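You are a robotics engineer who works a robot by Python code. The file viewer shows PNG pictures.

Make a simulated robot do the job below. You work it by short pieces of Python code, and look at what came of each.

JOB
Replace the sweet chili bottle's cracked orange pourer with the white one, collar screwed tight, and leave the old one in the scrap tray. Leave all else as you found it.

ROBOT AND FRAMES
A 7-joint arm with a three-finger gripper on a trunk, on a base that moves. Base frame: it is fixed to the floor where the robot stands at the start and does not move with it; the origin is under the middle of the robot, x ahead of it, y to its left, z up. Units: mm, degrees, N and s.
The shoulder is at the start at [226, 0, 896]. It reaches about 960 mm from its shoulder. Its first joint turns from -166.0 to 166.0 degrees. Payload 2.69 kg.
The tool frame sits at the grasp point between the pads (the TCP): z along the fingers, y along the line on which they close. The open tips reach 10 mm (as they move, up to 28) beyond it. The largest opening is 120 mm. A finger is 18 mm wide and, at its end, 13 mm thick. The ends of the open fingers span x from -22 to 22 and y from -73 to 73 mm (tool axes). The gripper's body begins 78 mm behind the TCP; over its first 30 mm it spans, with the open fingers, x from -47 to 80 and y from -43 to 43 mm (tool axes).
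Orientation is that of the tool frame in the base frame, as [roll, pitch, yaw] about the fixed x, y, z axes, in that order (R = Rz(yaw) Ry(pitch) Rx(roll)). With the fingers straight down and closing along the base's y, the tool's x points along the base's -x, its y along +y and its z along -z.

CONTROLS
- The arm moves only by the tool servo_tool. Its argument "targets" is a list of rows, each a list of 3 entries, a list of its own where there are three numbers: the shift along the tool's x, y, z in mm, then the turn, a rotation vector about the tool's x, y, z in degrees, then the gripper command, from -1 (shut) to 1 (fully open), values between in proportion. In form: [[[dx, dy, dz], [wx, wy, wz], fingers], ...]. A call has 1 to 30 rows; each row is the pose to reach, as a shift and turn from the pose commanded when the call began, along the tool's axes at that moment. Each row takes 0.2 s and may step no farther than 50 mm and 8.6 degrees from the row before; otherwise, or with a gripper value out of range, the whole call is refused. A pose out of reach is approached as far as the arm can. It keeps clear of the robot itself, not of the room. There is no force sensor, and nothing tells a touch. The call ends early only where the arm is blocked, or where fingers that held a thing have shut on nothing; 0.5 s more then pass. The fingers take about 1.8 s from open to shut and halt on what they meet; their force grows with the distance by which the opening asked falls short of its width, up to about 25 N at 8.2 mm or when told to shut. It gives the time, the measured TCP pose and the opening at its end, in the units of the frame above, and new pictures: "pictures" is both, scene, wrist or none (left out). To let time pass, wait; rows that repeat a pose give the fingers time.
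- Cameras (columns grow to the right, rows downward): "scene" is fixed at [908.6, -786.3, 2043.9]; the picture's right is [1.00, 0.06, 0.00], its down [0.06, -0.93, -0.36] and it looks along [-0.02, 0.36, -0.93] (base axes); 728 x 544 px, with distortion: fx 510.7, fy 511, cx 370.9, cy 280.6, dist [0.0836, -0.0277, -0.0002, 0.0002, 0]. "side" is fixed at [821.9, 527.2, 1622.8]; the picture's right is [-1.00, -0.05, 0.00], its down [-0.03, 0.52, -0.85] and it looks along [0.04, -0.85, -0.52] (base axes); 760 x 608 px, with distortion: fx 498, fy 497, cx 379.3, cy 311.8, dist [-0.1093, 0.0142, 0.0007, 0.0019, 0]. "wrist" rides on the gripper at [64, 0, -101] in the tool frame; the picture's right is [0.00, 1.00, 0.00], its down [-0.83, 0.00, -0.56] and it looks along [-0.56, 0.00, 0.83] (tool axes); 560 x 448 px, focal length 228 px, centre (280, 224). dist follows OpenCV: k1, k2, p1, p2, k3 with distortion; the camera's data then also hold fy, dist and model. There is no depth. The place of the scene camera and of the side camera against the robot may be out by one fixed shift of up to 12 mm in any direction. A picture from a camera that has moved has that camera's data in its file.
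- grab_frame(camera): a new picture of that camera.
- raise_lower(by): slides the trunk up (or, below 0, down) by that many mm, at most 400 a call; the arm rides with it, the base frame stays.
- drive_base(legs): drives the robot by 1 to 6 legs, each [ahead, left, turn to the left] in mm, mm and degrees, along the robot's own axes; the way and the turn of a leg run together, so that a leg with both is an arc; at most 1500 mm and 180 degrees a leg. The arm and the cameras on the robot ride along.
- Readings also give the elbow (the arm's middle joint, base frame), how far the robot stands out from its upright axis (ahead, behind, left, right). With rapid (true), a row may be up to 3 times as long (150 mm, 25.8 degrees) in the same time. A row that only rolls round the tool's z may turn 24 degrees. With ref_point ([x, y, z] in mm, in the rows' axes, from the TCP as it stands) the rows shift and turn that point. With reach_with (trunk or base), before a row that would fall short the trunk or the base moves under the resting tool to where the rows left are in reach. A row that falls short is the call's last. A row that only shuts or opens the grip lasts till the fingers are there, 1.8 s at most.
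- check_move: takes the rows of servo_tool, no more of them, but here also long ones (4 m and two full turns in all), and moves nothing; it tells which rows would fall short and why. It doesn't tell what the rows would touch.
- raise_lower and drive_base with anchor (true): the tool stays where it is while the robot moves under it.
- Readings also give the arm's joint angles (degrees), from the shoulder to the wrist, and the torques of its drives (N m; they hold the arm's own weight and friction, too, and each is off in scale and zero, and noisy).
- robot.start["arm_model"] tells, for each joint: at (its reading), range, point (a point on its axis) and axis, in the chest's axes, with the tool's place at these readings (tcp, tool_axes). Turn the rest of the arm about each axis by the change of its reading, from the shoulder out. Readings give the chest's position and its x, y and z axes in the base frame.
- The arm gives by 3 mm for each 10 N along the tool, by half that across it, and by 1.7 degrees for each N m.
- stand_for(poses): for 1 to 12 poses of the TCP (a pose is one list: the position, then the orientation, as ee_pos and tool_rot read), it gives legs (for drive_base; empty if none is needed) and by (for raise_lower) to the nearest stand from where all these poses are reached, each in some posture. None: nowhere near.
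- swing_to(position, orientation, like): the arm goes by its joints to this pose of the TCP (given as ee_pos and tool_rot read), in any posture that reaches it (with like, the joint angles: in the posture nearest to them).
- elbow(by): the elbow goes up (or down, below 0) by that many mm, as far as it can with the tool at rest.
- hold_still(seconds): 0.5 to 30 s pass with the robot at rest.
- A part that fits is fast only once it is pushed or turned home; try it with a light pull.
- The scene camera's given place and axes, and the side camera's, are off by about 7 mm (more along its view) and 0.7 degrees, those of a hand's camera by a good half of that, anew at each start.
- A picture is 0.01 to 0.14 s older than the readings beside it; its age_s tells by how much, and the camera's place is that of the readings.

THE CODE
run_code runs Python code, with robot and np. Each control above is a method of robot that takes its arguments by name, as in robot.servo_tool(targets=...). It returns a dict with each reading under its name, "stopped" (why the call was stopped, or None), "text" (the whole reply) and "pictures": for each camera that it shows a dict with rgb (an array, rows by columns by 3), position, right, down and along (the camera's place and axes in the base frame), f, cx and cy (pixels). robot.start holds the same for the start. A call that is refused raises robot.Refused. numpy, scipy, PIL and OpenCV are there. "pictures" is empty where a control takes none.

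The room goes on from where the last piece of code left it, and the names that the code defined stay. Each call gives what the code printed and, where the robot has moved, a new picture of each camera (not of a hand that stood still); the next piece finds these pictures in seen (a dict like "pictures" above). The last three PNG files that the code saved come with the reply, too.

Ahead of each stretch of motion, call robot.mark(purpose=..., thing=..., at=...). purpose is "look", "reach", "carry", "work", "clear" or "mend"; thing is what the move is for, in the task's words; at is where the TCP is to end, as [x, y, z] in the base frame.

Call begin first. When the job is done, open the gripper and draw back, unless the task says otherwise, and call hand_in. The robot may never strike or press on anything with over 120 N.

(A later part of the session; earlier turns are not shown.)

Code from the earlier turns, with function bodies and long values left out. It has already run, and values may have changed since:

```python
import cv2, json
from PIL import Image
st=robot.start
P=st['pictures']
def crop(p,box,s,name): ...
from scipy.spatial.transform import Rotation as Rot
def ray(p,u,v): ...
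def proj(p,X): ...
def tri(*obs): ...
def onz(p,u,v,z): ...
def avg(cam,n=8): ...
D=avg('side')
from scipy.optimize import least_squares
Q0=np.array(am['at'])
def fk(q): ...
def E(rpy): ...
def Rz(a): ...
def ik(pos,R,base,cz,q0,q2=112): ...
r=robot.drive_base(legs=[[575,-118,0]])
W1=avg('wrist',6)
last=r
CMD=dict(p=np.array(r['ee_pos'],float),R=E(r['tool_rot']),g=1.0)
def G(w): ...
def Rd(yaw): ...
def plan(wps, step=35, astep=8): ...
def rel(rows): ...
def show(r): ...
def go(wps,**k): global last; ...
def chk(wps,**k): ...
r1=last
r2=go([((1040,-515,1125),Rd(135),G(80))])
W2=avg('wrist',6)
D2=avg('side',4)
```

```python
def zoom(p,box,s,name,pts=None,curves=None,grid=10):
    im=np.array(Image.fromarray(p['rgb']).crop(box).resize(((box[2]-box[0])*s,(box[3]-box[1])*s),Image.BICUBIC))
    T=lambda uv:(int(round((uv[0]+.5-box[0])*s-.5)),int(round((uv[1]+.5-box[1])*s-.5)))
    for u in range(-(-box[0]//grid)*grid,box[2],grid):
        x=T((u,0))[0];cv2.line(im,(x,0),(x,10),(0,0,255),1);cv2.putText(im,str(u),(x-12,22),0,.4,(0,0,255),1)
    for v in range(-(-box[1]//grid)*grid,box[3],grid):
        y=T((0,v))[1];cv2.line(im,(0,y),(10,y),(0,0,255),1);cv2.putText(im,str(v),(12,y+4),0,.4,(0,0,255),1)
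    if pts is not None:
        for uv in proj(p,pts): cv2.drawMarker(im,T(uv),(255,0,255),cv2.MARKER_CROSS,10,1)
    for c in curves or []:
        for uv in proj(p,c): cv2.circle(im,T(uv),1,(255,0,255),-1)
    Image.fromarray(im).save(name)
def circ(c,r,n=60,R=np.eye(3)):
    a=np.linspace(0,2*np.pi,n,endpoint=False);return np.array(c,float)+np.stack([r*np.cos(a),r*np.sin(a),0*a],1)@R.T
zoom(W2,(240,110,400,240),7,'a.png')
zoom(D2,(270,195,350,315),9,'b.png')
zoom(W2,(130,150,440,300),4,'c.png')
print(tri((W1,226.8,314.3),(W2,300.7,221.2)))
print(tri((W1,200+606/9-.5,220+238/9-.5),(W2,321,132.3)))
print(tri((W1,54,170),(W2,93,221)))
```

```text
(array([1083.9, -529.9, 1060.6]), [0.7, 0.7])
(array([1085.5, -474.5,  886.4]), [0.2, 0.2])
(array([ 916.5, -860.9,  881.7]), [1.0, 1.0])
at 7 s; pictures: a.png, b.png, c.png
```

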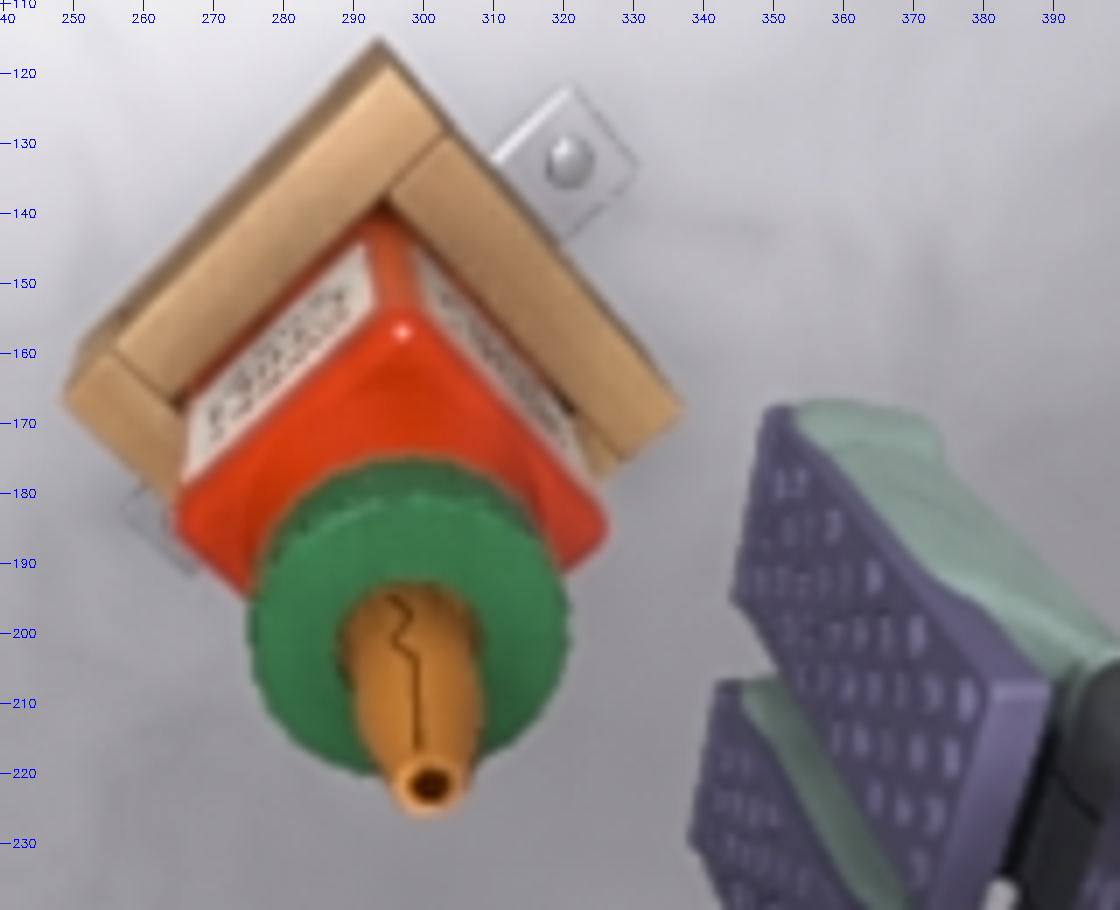

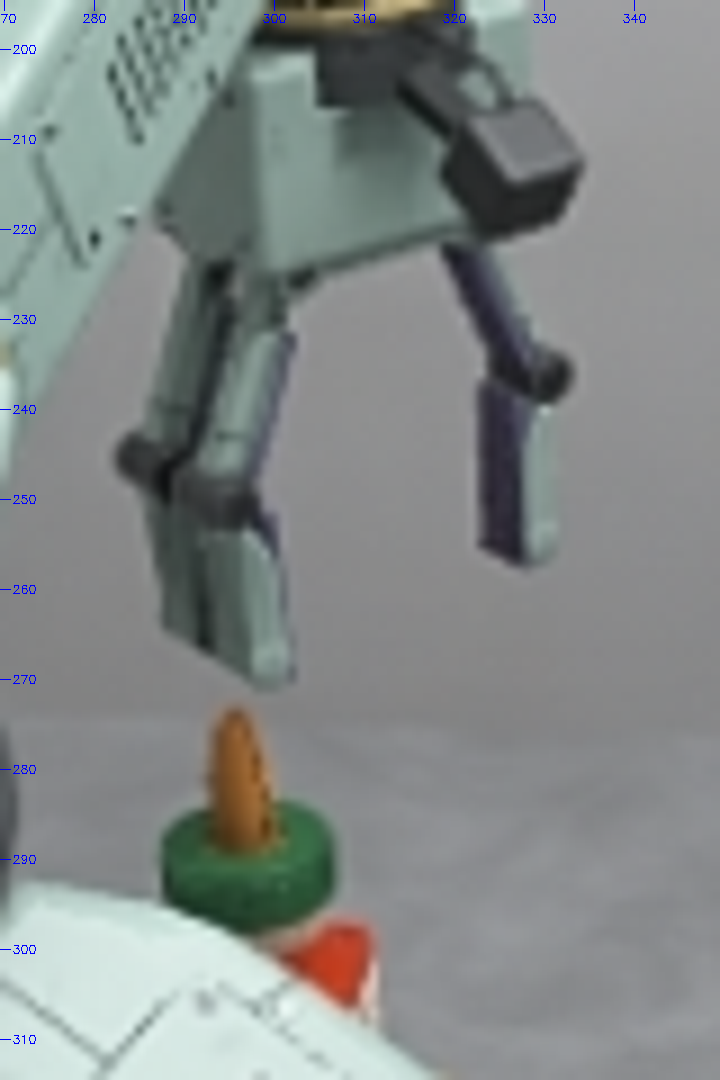

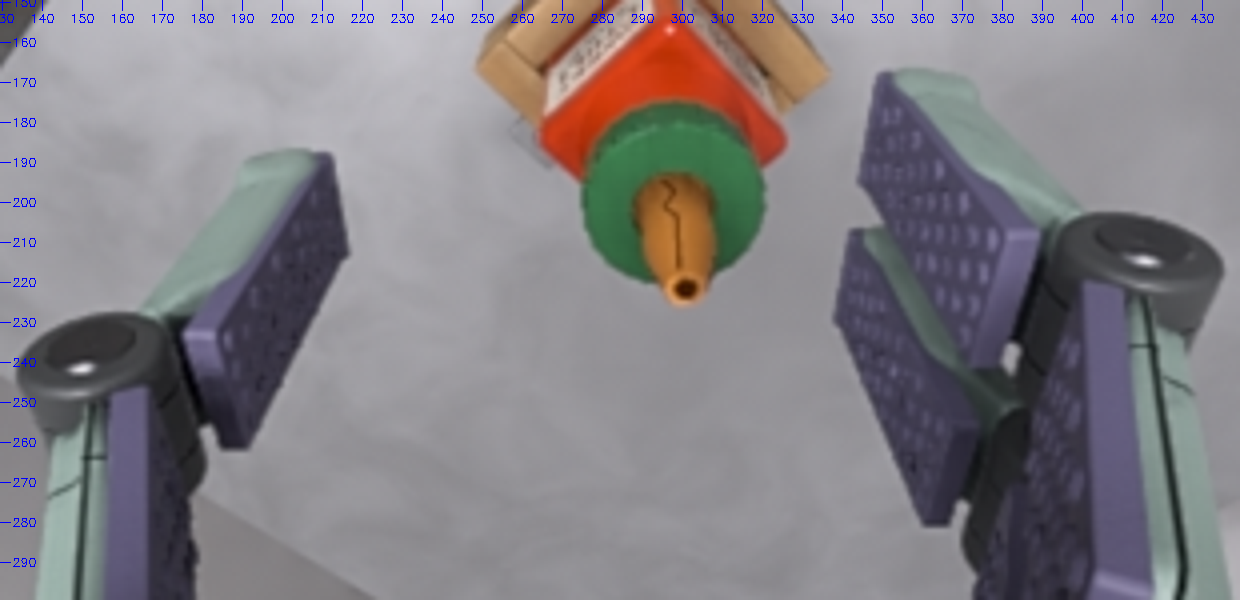

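```python
zoom(W1,(100,190,190,295),9,'a.png')
zoom(W1,(365,170,475,310),7,'b.png')
zoom(W2,(165,180,230,270),10,'c.png')
for W,rr in [(W1,r1),(W2,r2),(P['wrist'],st)]:
    R=E(rr['tool_rot']);print((R.T@(W['position']-rr['ee_pos'])).round(1),(R.T@np.array([W['right'],W['down'],W['along']]).T).T.round(4).tolist())
g=robot.grab_frame(camera='wrist');print(g['text'],g.keys())
```

```text
[  65.8   -0.3 -102. ] [[0.0074, 1.0, 0.0004], [-0.8321, 0.0063, -0.5546], [-0.5546, 0.0038, 0.8322]]
[  65.6   -0.7 -102.6] [[0.004, 1.0, -0.0], [-0.8314, 0.0033, -0.5556], [-0.5556, 0.0023, 0.8315]]
[  65.3   -0.7 -102.5] [[0.0027, 1.0, -0.001], [-0.8308, 0.0016, -0.5565], [-0.5565, 0.0023, 0.8308]]
taken dict_keys(['stopped', 'text', 'taken', 'pictures'])
at 7 s; pictures: a.png, b.png, c.png
```

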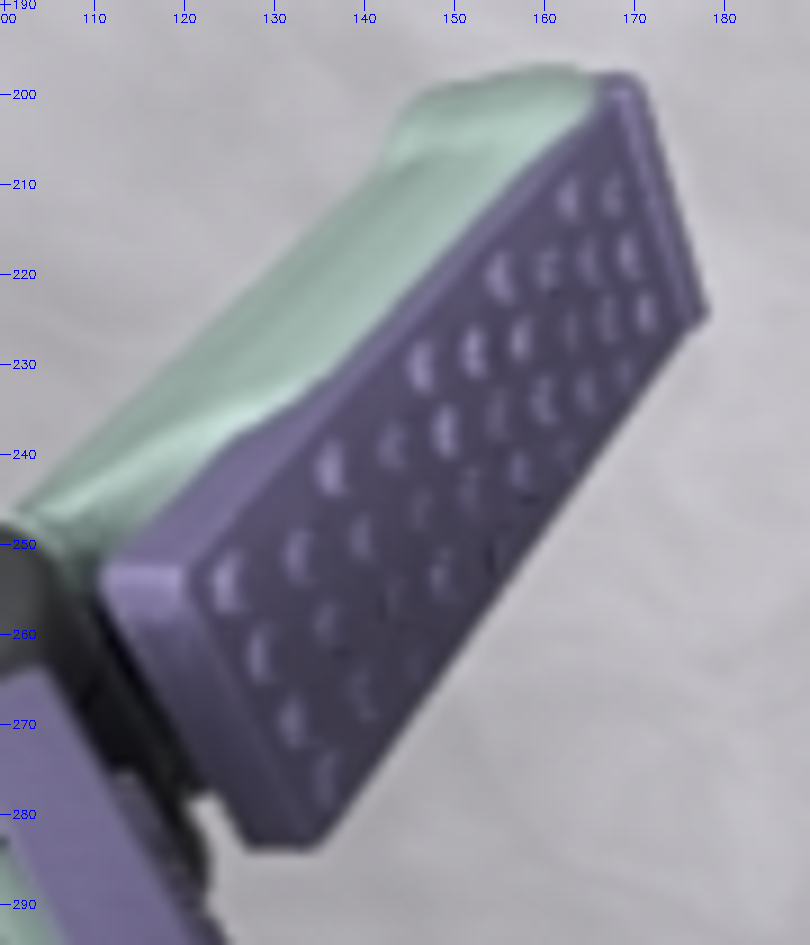

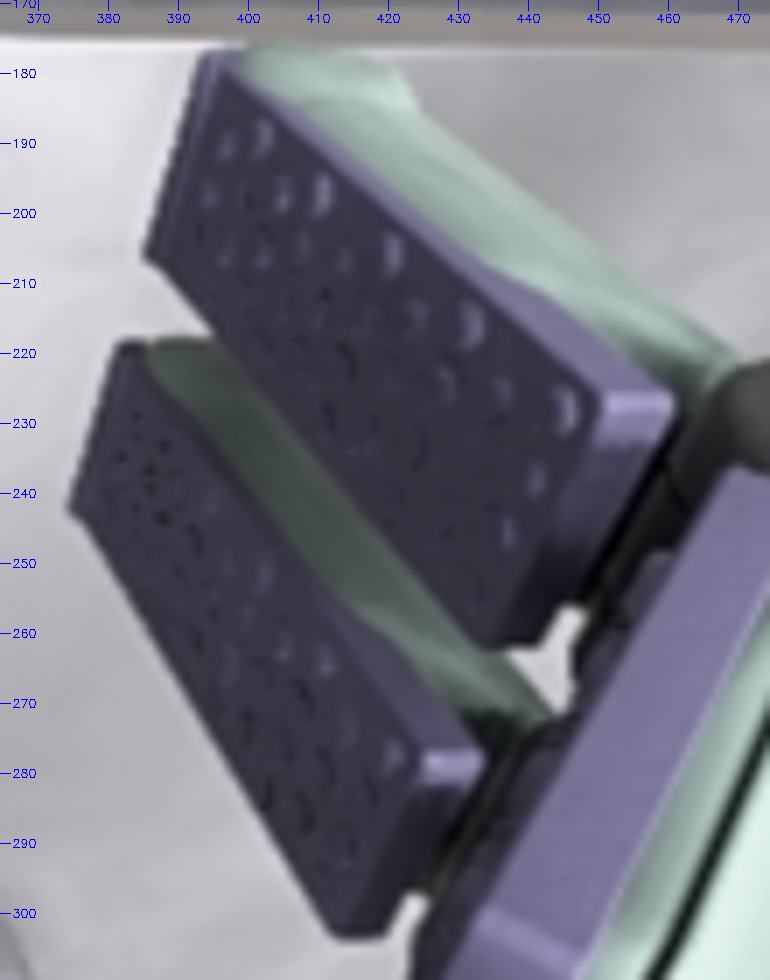

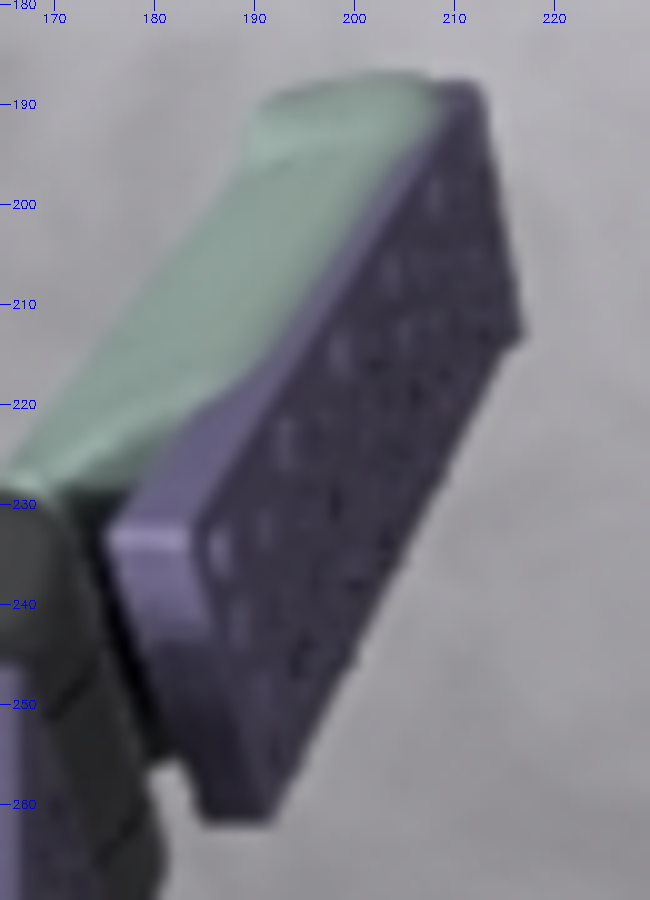

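```python
a=np.radians(33.7)
C0=np.array([[0,1,0],[-np.cos(a),0,-np.sin(a)],[-np.sin(a),0,np.cos(a)]])
def toolcam(x):
    C=C0@Rot.from_rotvec(np.radians(x[3:6])).as_matrix().T
    return dict(position=np.array([65,0,-102.])+x[:3],right=C[0],down=C[1],along=C[2],f=228.2,cx=279.5,cy=223.5)
FO=[(120.2,[(9,-1,170.5,197.8),(-9,-1,178.3,224.7),(22,1,393.3,176.7),(4,1,384.8,206.5),(-4,1,381,218.3),(-22,1,374,242.6)]),
    (80.2,[(9,-1,212.6,187.7),(-9,-1,217.2,213.3),(22,1,348.7,167.3),(4,1,343.8,195.7),(-4,1,342,206.6),(-22,1,337.8,230)])]
def fres(x,zt,dw,dy):
    c=toolcam(x);res=[]
    for (w,ob),z in zip(FO,zt):
        for j,(X,sg,u,v) in enumerate(ob):
            res+=list(proj(c,[X+(dw if j%2==0 else -dw),sg*(w/2+dy),z])[0]-[u,v])
    return np.array(res)/.4
def f(x): return np.r_[fres(x,x[6:8],x[8],x[9]),x[:3]/3,x[3:6]/.35,(x[6]-10)/.4,x[8]/.3,x[9]/.3]
s=least_squares(f,np.r_[np.zeros(6),10,22,0,0]);print(s.x.round(2),s.fun.round(1),np.sqrt(np.diag(np.linalg.inv(s.jac.T@s.jac))).round(2))
XC=s.x[:6]
def wc(W,rr,x=None):
    c=toolcam(XC if x is None else x);R=E(rr['tool_rot']);o=dict(c)
    o['position']=R@c['position']+rr['ee_pos']
    for k in('right','down','along'):o[k]=R@c[k]
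    o['rgb']=W['rgb'];return o
A1,A2=wc(W1,r1),wc(W2,r2)
print(tri((A1,226.8,314.3),(A2,301,221.7)))
print(tri((A1,200+606/9-.5,220+238/9-.5),(A2,321,132.3)))
print(tri((A1,54,170),(A2,93,221)))
```

```text
[ 2.560e+00  4.300e-01 -1.360e+00  1.000e-01  8.000e-02 -1.700e-01
  1.002e+01  2.365e+01  2.000e-02  3.000e-02] [ 0.2  0.2  0.3  0.3  0.4 -0.6 -0.5  0.1  0.3  0.2 -0.1 -0.1 -0.  -0.1
 -0.5 -0.2  0.3 -0.   0.  -0.3 -0.4  0.6 -0.2 -0.1  0.9  0.1 -0.5  0.3
  0.2 -0.5  0.1  0.1  0.1] [0.6  0.79 0.72 0.26 0.29 0.15 0.4  0.5  0.08 0.21]
(array([1084.9, -529.7, 1059.9]), [0.5, 0.5])
(array([1084.7, -473.5,  887.6]), [1.4, 1.4])
(array([ 914.6, -864.4,  879. ]), [0.1, 0.1])
at 7 s; pictures: none, as the robot has not moved
```

```python
def tipz(w): return 28-58+np.sqrt(58**2-(w/2-18)**2)
B=np.array([1084.9,-529.7])
cv=[circ([*B,1021],23.7),circ([*B,1006],23.7),circ([*B,1060],4.5,20),circ([*B,1021],10.5,30)]
zoom(A1,(205,260,265,325),14,'a.png',curves=cv)
zoom(A2,(260,160,340,235),11,'b.png',curves=cv)
```

```text
at 7 s; pictures: a.png, b.png
```

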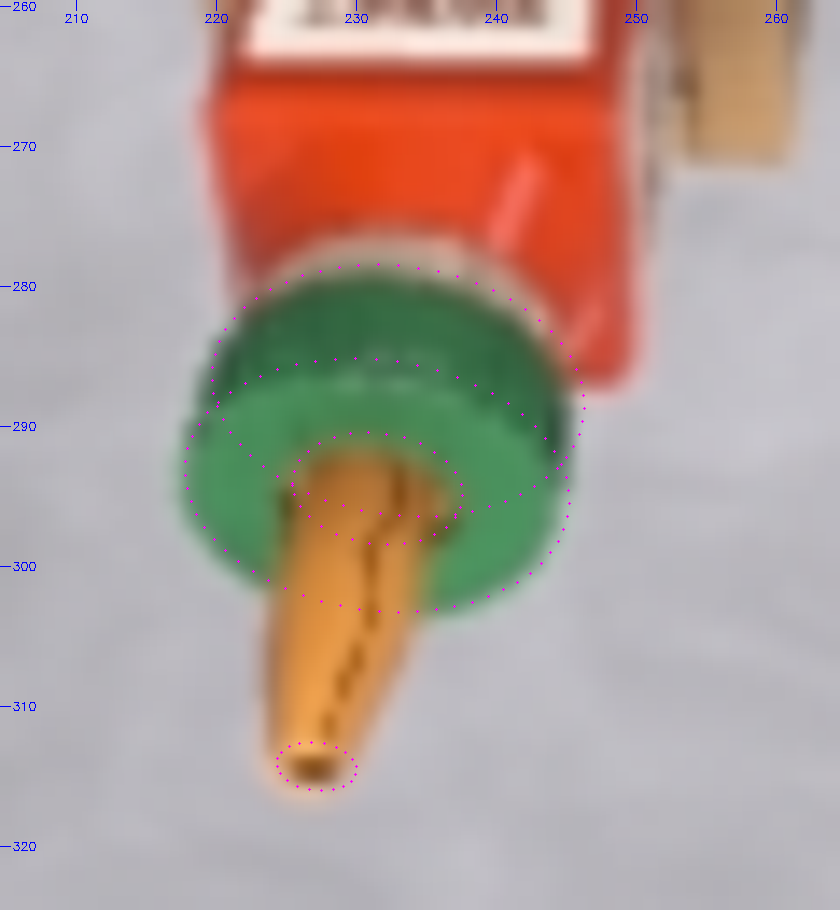

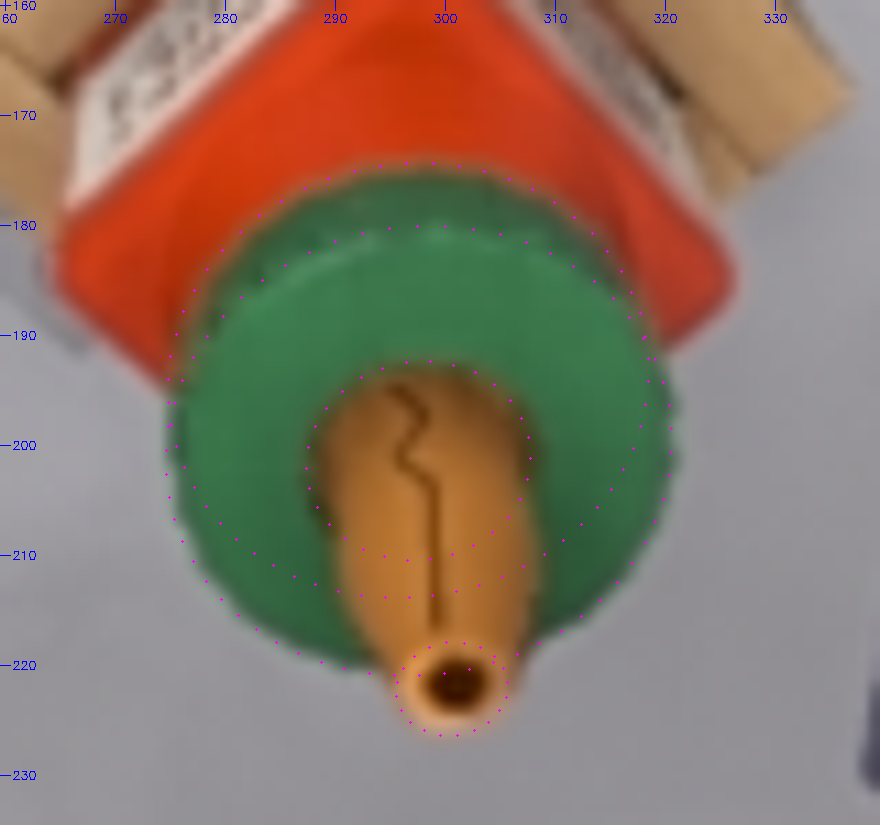

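```python
robot.mark(purpose='reach',thing='collar of the sweet chili bottle',at=[1085,-530,1035])
r3=go([((1084.5,-531,1098),Rd(100),G(70)),((1084.5,-531,1055),None,None,25)])
W3=avg('wrist',6);S3=avg('scene',4);D3=avg('side',4);A3=wc(W3,r3)
zoom(A3,(200,140,380,290),6,'a.png',curves=cv)
zoom(D3,(260,230,340,320),9,'b.png')
```

```text
stopped None t 9.2 pos [1083.0, -529.7, 1053.9] rot [-179.9, -0.2, 100.0] w 70.1 
  q [9.8, 108.5, 68.5, 86.0, 71.6, 111.8, 157.3] tau [-0.71, 17.96, -9.2, -2.71, -0.06, 0.07, -0.04] chest z 1020.0
  err [-1.5  1.3 -1.1]
at 9 s; pictures: scene, wrist, side, a.png, b.png
```

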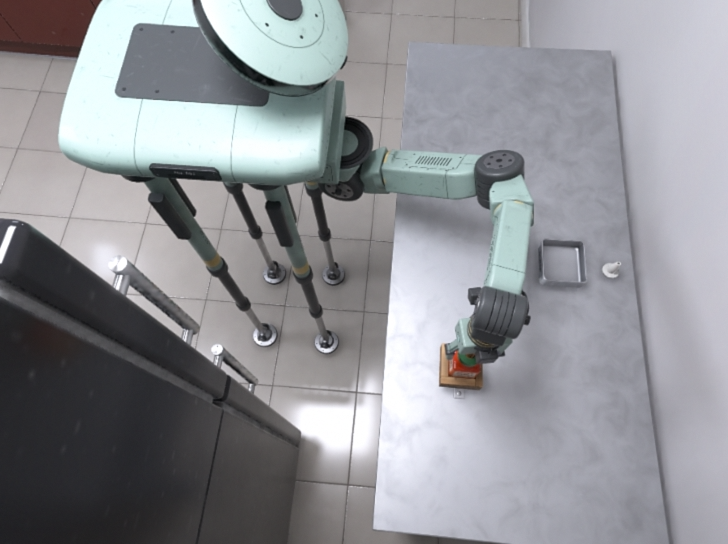

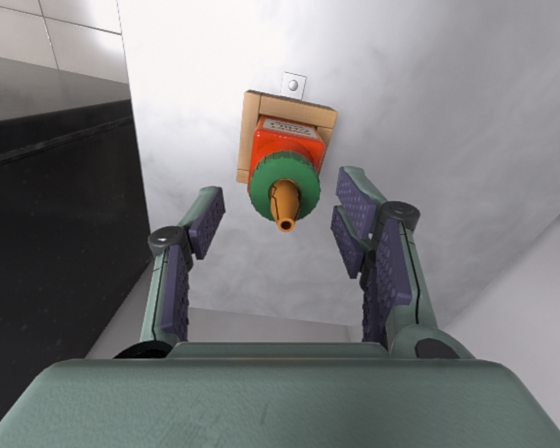

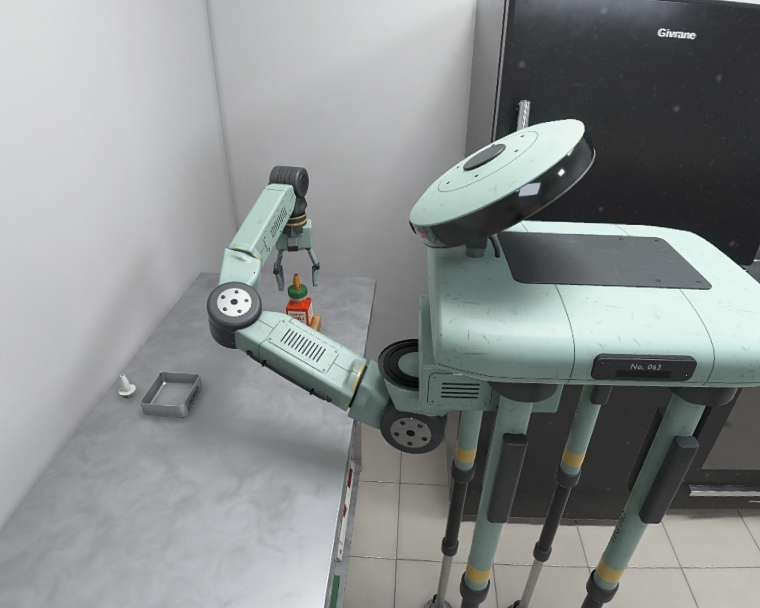

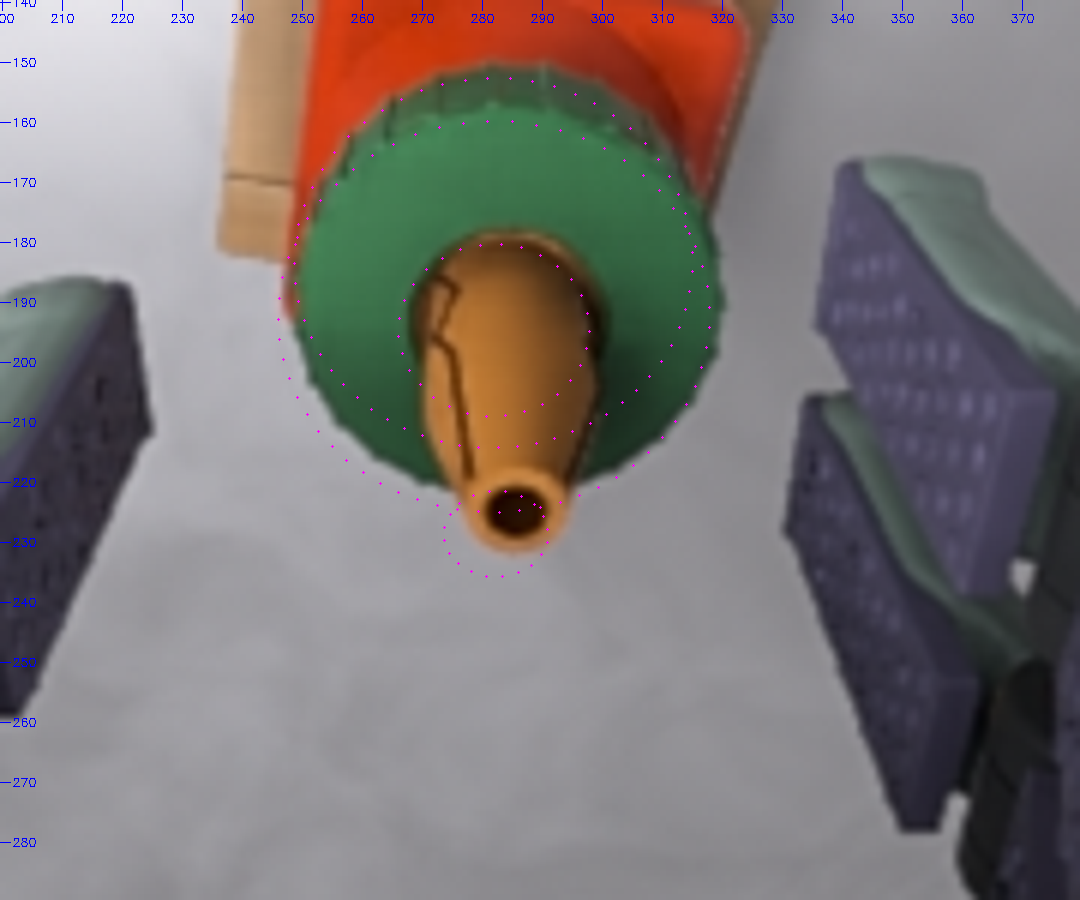

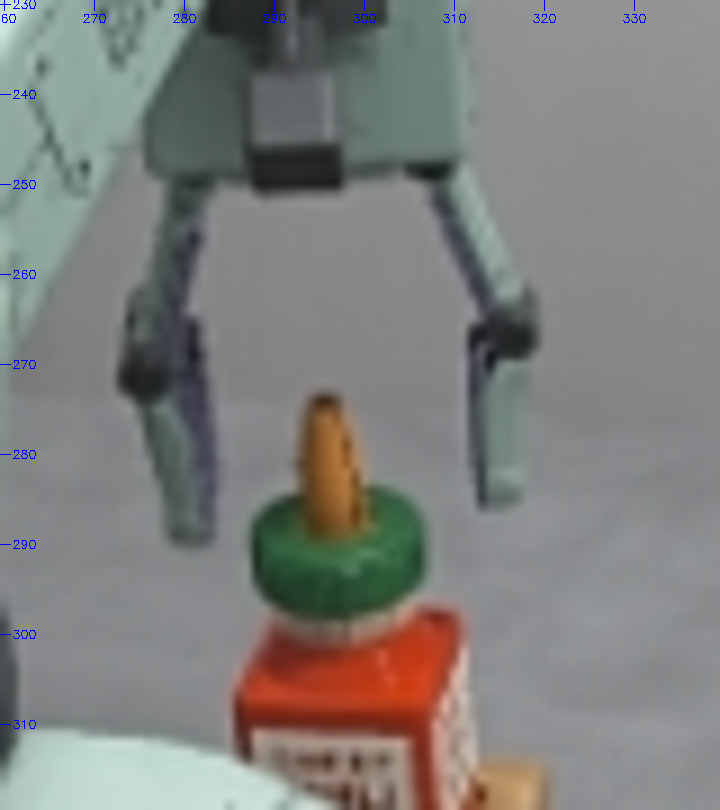

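```python
TC=toolcam(XC)
for dz in (-2,0,2): print(onz(TC,285.7,224.7,-5.5+dz),onz(TC,249,190,33.2+dz),onz(TC,320,190,33.2+dz),onz(TC,284.4,156.5,33.2+dz),onz(TC,284.4,222,33.2+dz),onz(TC,284.4,150,48.5+dz))
R=E(r3['tool_rot']);print((R.T@(W3['position']-r3['ee_pos'])).round(1),(R.T@np.array([W3['right'],W3['down'],W3['along']]).T).T.round(4).tolist())
print(tri((A1,226.8,314.3),(A2,301,221.7),(A3,285.7,224.7)))
print(tri((A1,226.8,314.3),(A3,285.7,224.7)))
print(tri((A1,200+606/9-.5,220+238/9-.5),(A2,321,132.3),(A3,293,84.7)))
# side camera, shifted so that the spout tip fits
o,d=ray(D,295.6,273.8);X=np.array([1085.5,-528,1060]);sh=(X-o)-d*((X-o)@d);print(sh)
def dc(p):
    q=dict(p);q['position']=p['position']+sh;return q
def pads(rr,w=None):
    w=w or rr['grip_width'];z=tipz(w);return np.array([[9,-w/2,z],[-9,-w/2,z],[22,w/2,z],[-22,w/2,z]])@E(rr['tool_rot']).T+rr['ee_pos']
zoom(dc(D3),(265,255,330,315),14,'b.png',pts=pads(r3),curves=[circ([1085.5,-528,1021.3],23.5),circ([1085.5,-528,1006],23.5)])
```

```text
[ 3.1  3.6 -7.5] [  4.  -19.3  31.2] [ 4.1 26.5 31.2] [25.8  3.2 31.2] [-20.6   3.9  31.2] [25.3  3.5 46.5]
[ 1.8  3.7 -5.5] [  3.  -19.6  33.2] [ 3.2 26.9 33.2] [25.1  3.3 33.2] [-21.9   4.   33.2] [24.7  3.5 48.5]
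[ 0.4  3.7 -3.5] [  2.1 -19.9  35.2] [ 2.3 27.3 35.2] [24.5  3.3 35.2] [-23.2   4.   35.2] [24.1  3.6 50.5]
[  62.5   -1.2 -101.4] [[0.005, 1.0, -0.0007], [-0.831, 0.0037, -0.5562], [-0.5562, 0.0035, 0.8311]]
(array([1086.5, -529.8, 1057.8]), [1.3, 0.5, 1.2])
(array([1086.8, -529.8, 1057.9]), [1.2, 1.2])
(array([1085.8, -472.7,  885.8]), [2.3, 0.8, 1.8])
[  6.70213047   9.40389638 -15.13641197]
at 9 s; pictures: b.png
```

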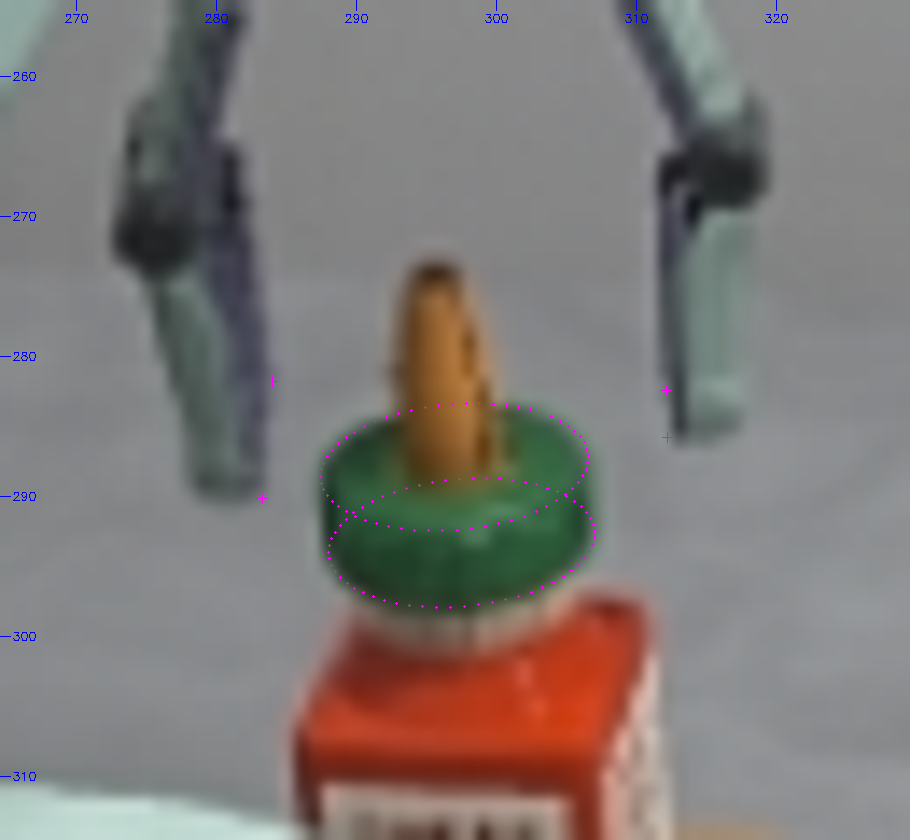

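```python
BC=np.array([1087.6,-529.2])
r4=go([((*BC,1035),None,None,12),(None,None,-1.0)])
W4=avg('wrist',6);D4=avg('side',6);S4=avg('scene',4)
def tc(W): 
    o=dict(TC);o['rgb']=W['rgb'];return o
zoom(tc(W4),(200,100,380,290),5,'a.png',curves=[circ([0,0,13.7],23.5),circ([0,0,29],23.5),circ([0,0,-25],4.5,20)])
zoom(dc(D4),(265,255,330,325),12,'b.png',pts=pads(r4))
```

```text
stopped None t 11.2 pos [1086.5, -528.9, 1033.6] rot [-179.9, -0.2, 100.1] w 45.9 
  q [8.5, 106.7, 69.4, 88.6, 72.6, 110.3, 156.9] tau [-0.43, 17.47, -9.39, -2.36, -0.1, 0.0, -0.04] chest z 1020.0
  err [-1.1  0.3 -1.4]
at 11 s; pictures: scene, wrist, side, a.png, b.png
```

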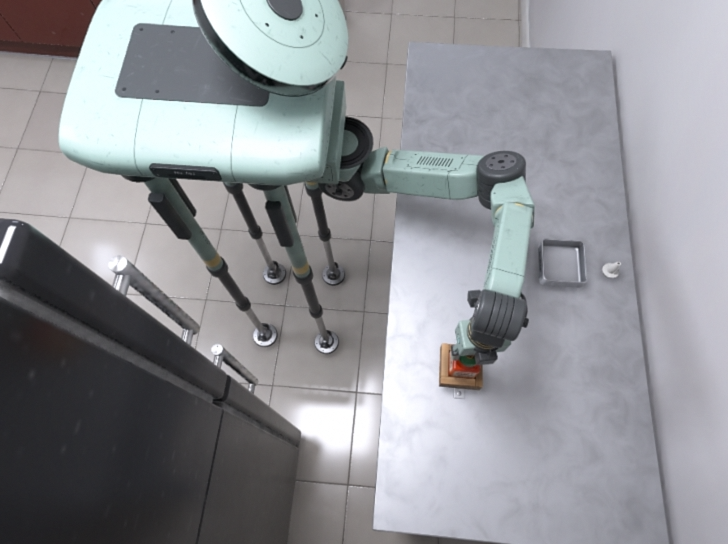

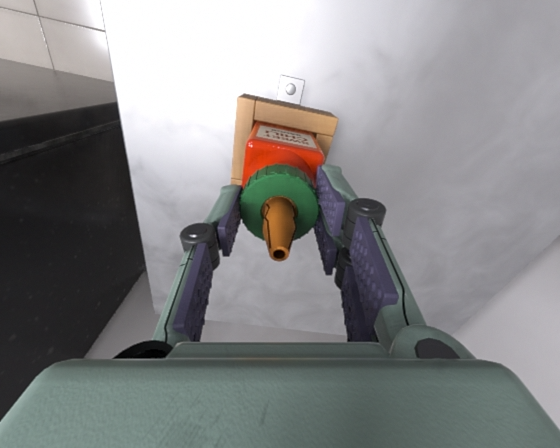

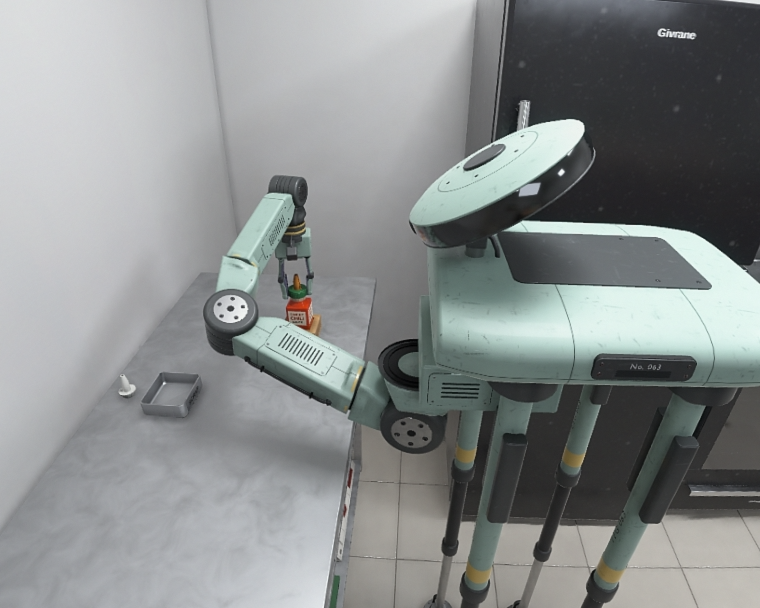

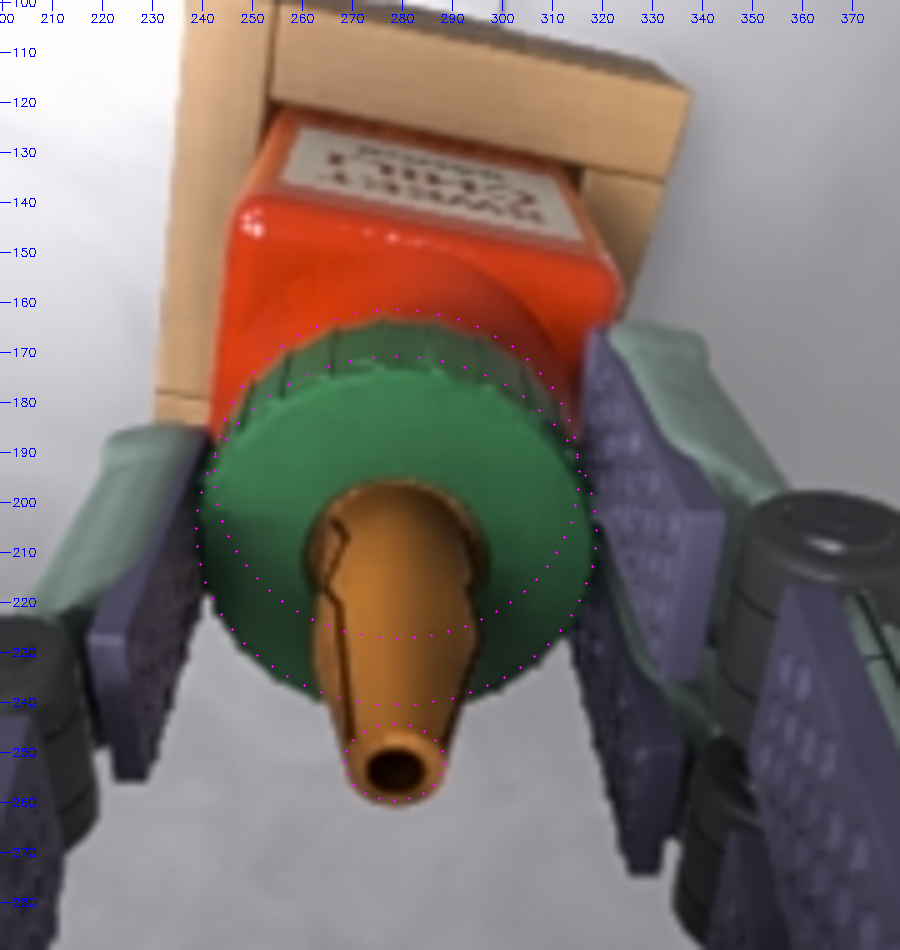

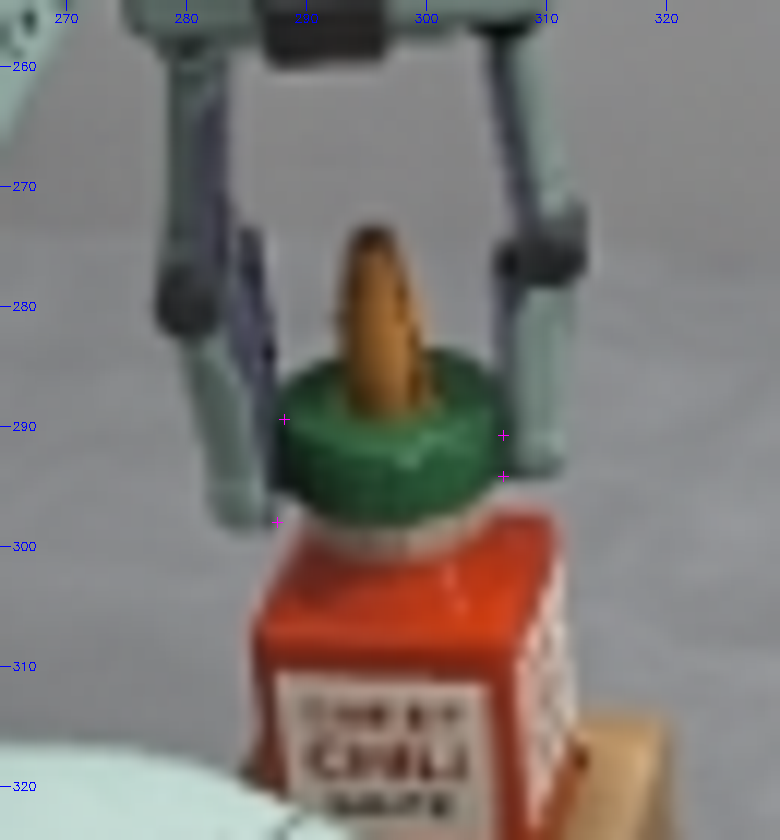

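```python
def twist(deg,dz,astep=8.5):
    # deg>0: anticlockwise seen from above
    global last
    n=int(np.ceil(abs(deg)/astep));p,R,g=CMD['p'],CMD['R'],CMD['g']
    rows=[(p+[0,0,dz*i/n],Rz(deg*i/n)@R,g) for i in range(1,n+1)]
    m=min(30,int(175/(abs(deg)/n)))
    m=int(np.ceil(n/np.ceil(n/m)))
    while rows:
        ch,rows=rows[:m],rows[m:]
        last=robot.servo_tool(targets=rel(ch))
        CMD.update(p=ch[-1][0],R=ch[-1][1]);show(last)
        if last['stopped']: print(last['text']);break
    print('  err',(np.array(last['ee_pos'])-CMD['p']).round(1))
    return last
robot.mark(purpose='work',thing='collar (unscrew)',at=[1087,-529,1036])
r5=twist(80,0.7)
W5=avg('wrist',6);D5=avg('side',6)
zoom(tc(W5),(200,100,380,290),5,'a.png',curves=[circ([0,0,13.7],23.5),circ([0,0,29],23.5),circ([0,0,-25],4.5,20)])
zoom(dc(D5),(265,255,330,325),12,'b.png',pts=pads(r5))
```

```text
stopped None t 13.6 pos [1086.5, -528.2, 1034.6] rot [-180.0, -0.2, -179.7] w 45.9 
  q [6.0, 114.2, 76.4, 88.6, 65.4, 102.9, 79.8] tau [-1.12, 19.12, -10.53, -4.58, 0.47, 0.12, -0.05] chest z 1019.7
  err [-1.1  1.  -1.1]
at 14 s; pictures: scene, wrist, side, a.png, b.png
```

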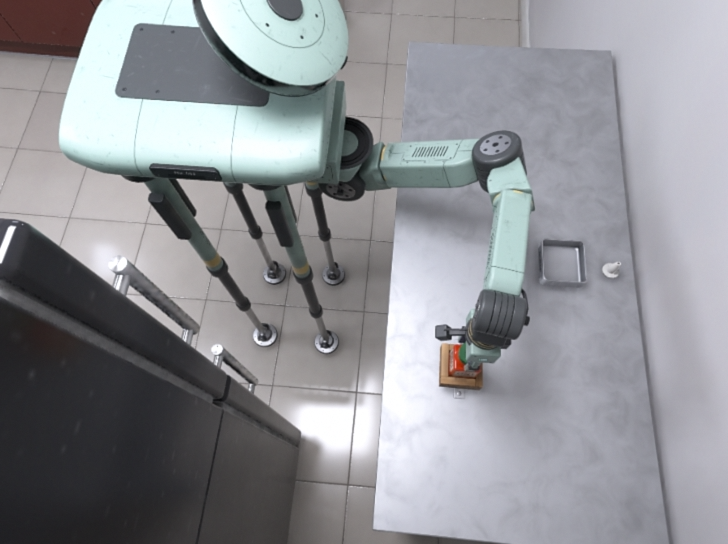

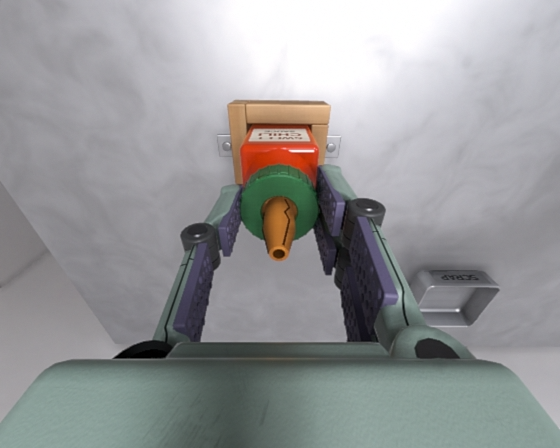

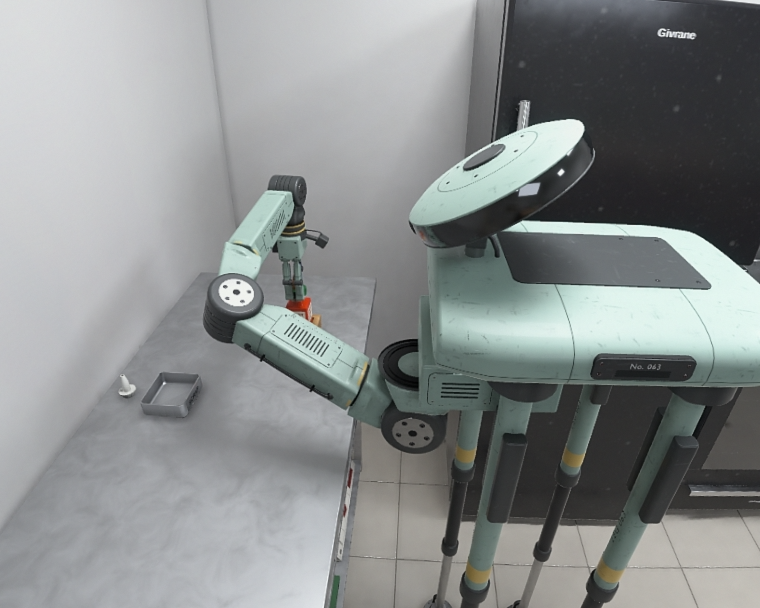

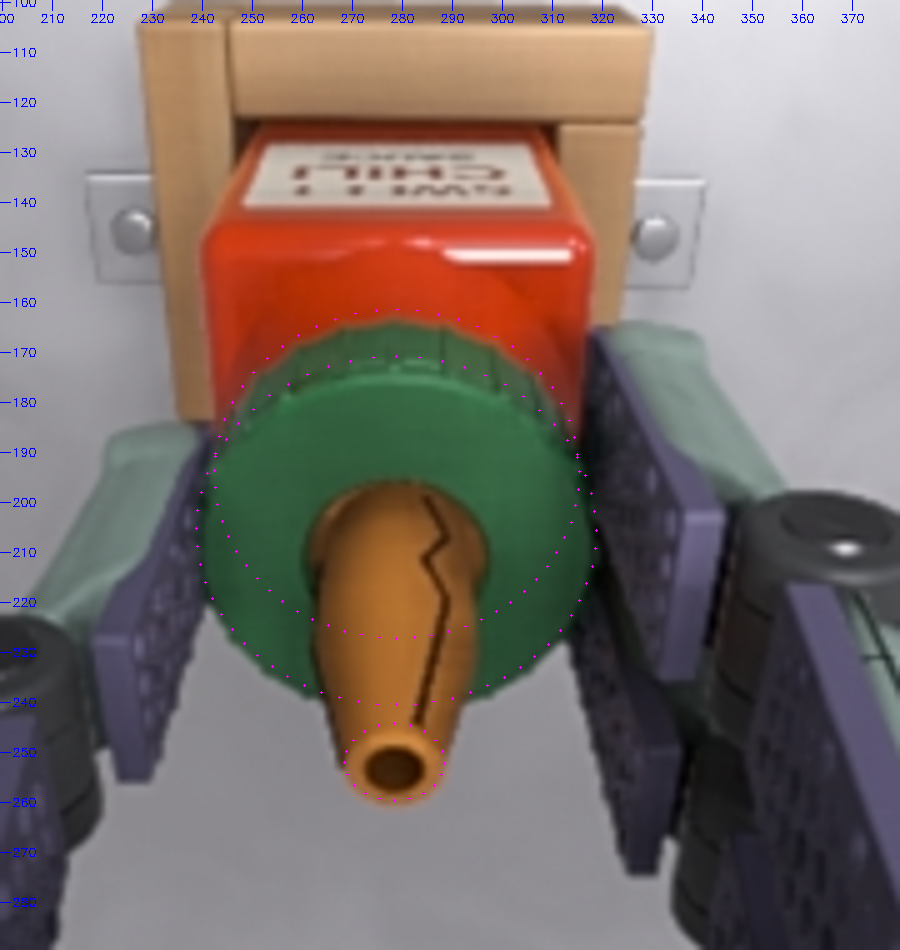

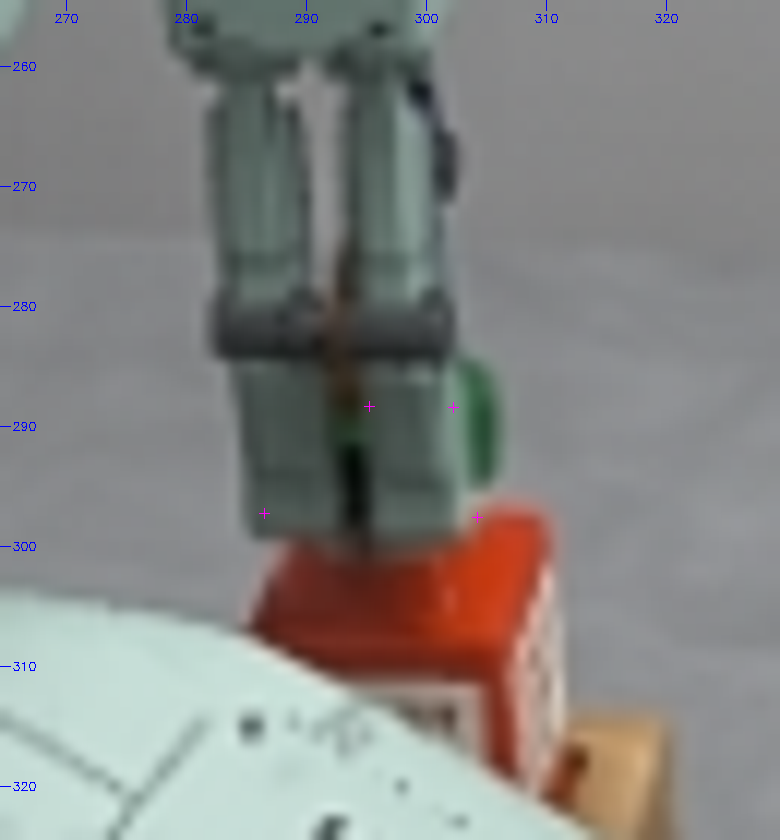

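```python
r6=twist(238,1.6)
W6=avg('wrist',6);D6=avg('side',6)
zoom(tc(W6),(200,100,380,290),5,'a.png',curves=[circ([0,0,13.7],23.5),circ([0,0,29],23.5),circ([0,0,-25],4.5,20)])
zoom(dc(D6),(265,255,330,325),12,'b.png',pts=pads(r6))
```

```text
stopped None t 16.8 pos [1085.9, -528.2, 1035.5] rot [180.0, -0.1, -60.6] w 45.9 
  q [5.3, 117.2, 79.2, 88.5, 62.7, 100.2, -38.1] tau [0.07, 17.6, -9.79, -3.97, -0.28, 0.01, -0.02] chest z 1020.5
stopped None t 20.3 pos [1086.0, -528.0, 1035.5] rot [-179.7, 0.1, 58.3] w 45.9 
  q [4.9, 119.7, 81.7, 88.2, 60.0, 98.1, -155.4] tau [0.48, 16.48, -8.96, -4.29, -0.1, -0.38, -0.01] chest z 1020.9
  err [-1.6  1.2 -1.8]
at 20 s; pictures: scene, wrist, side, a.png, b.png
```

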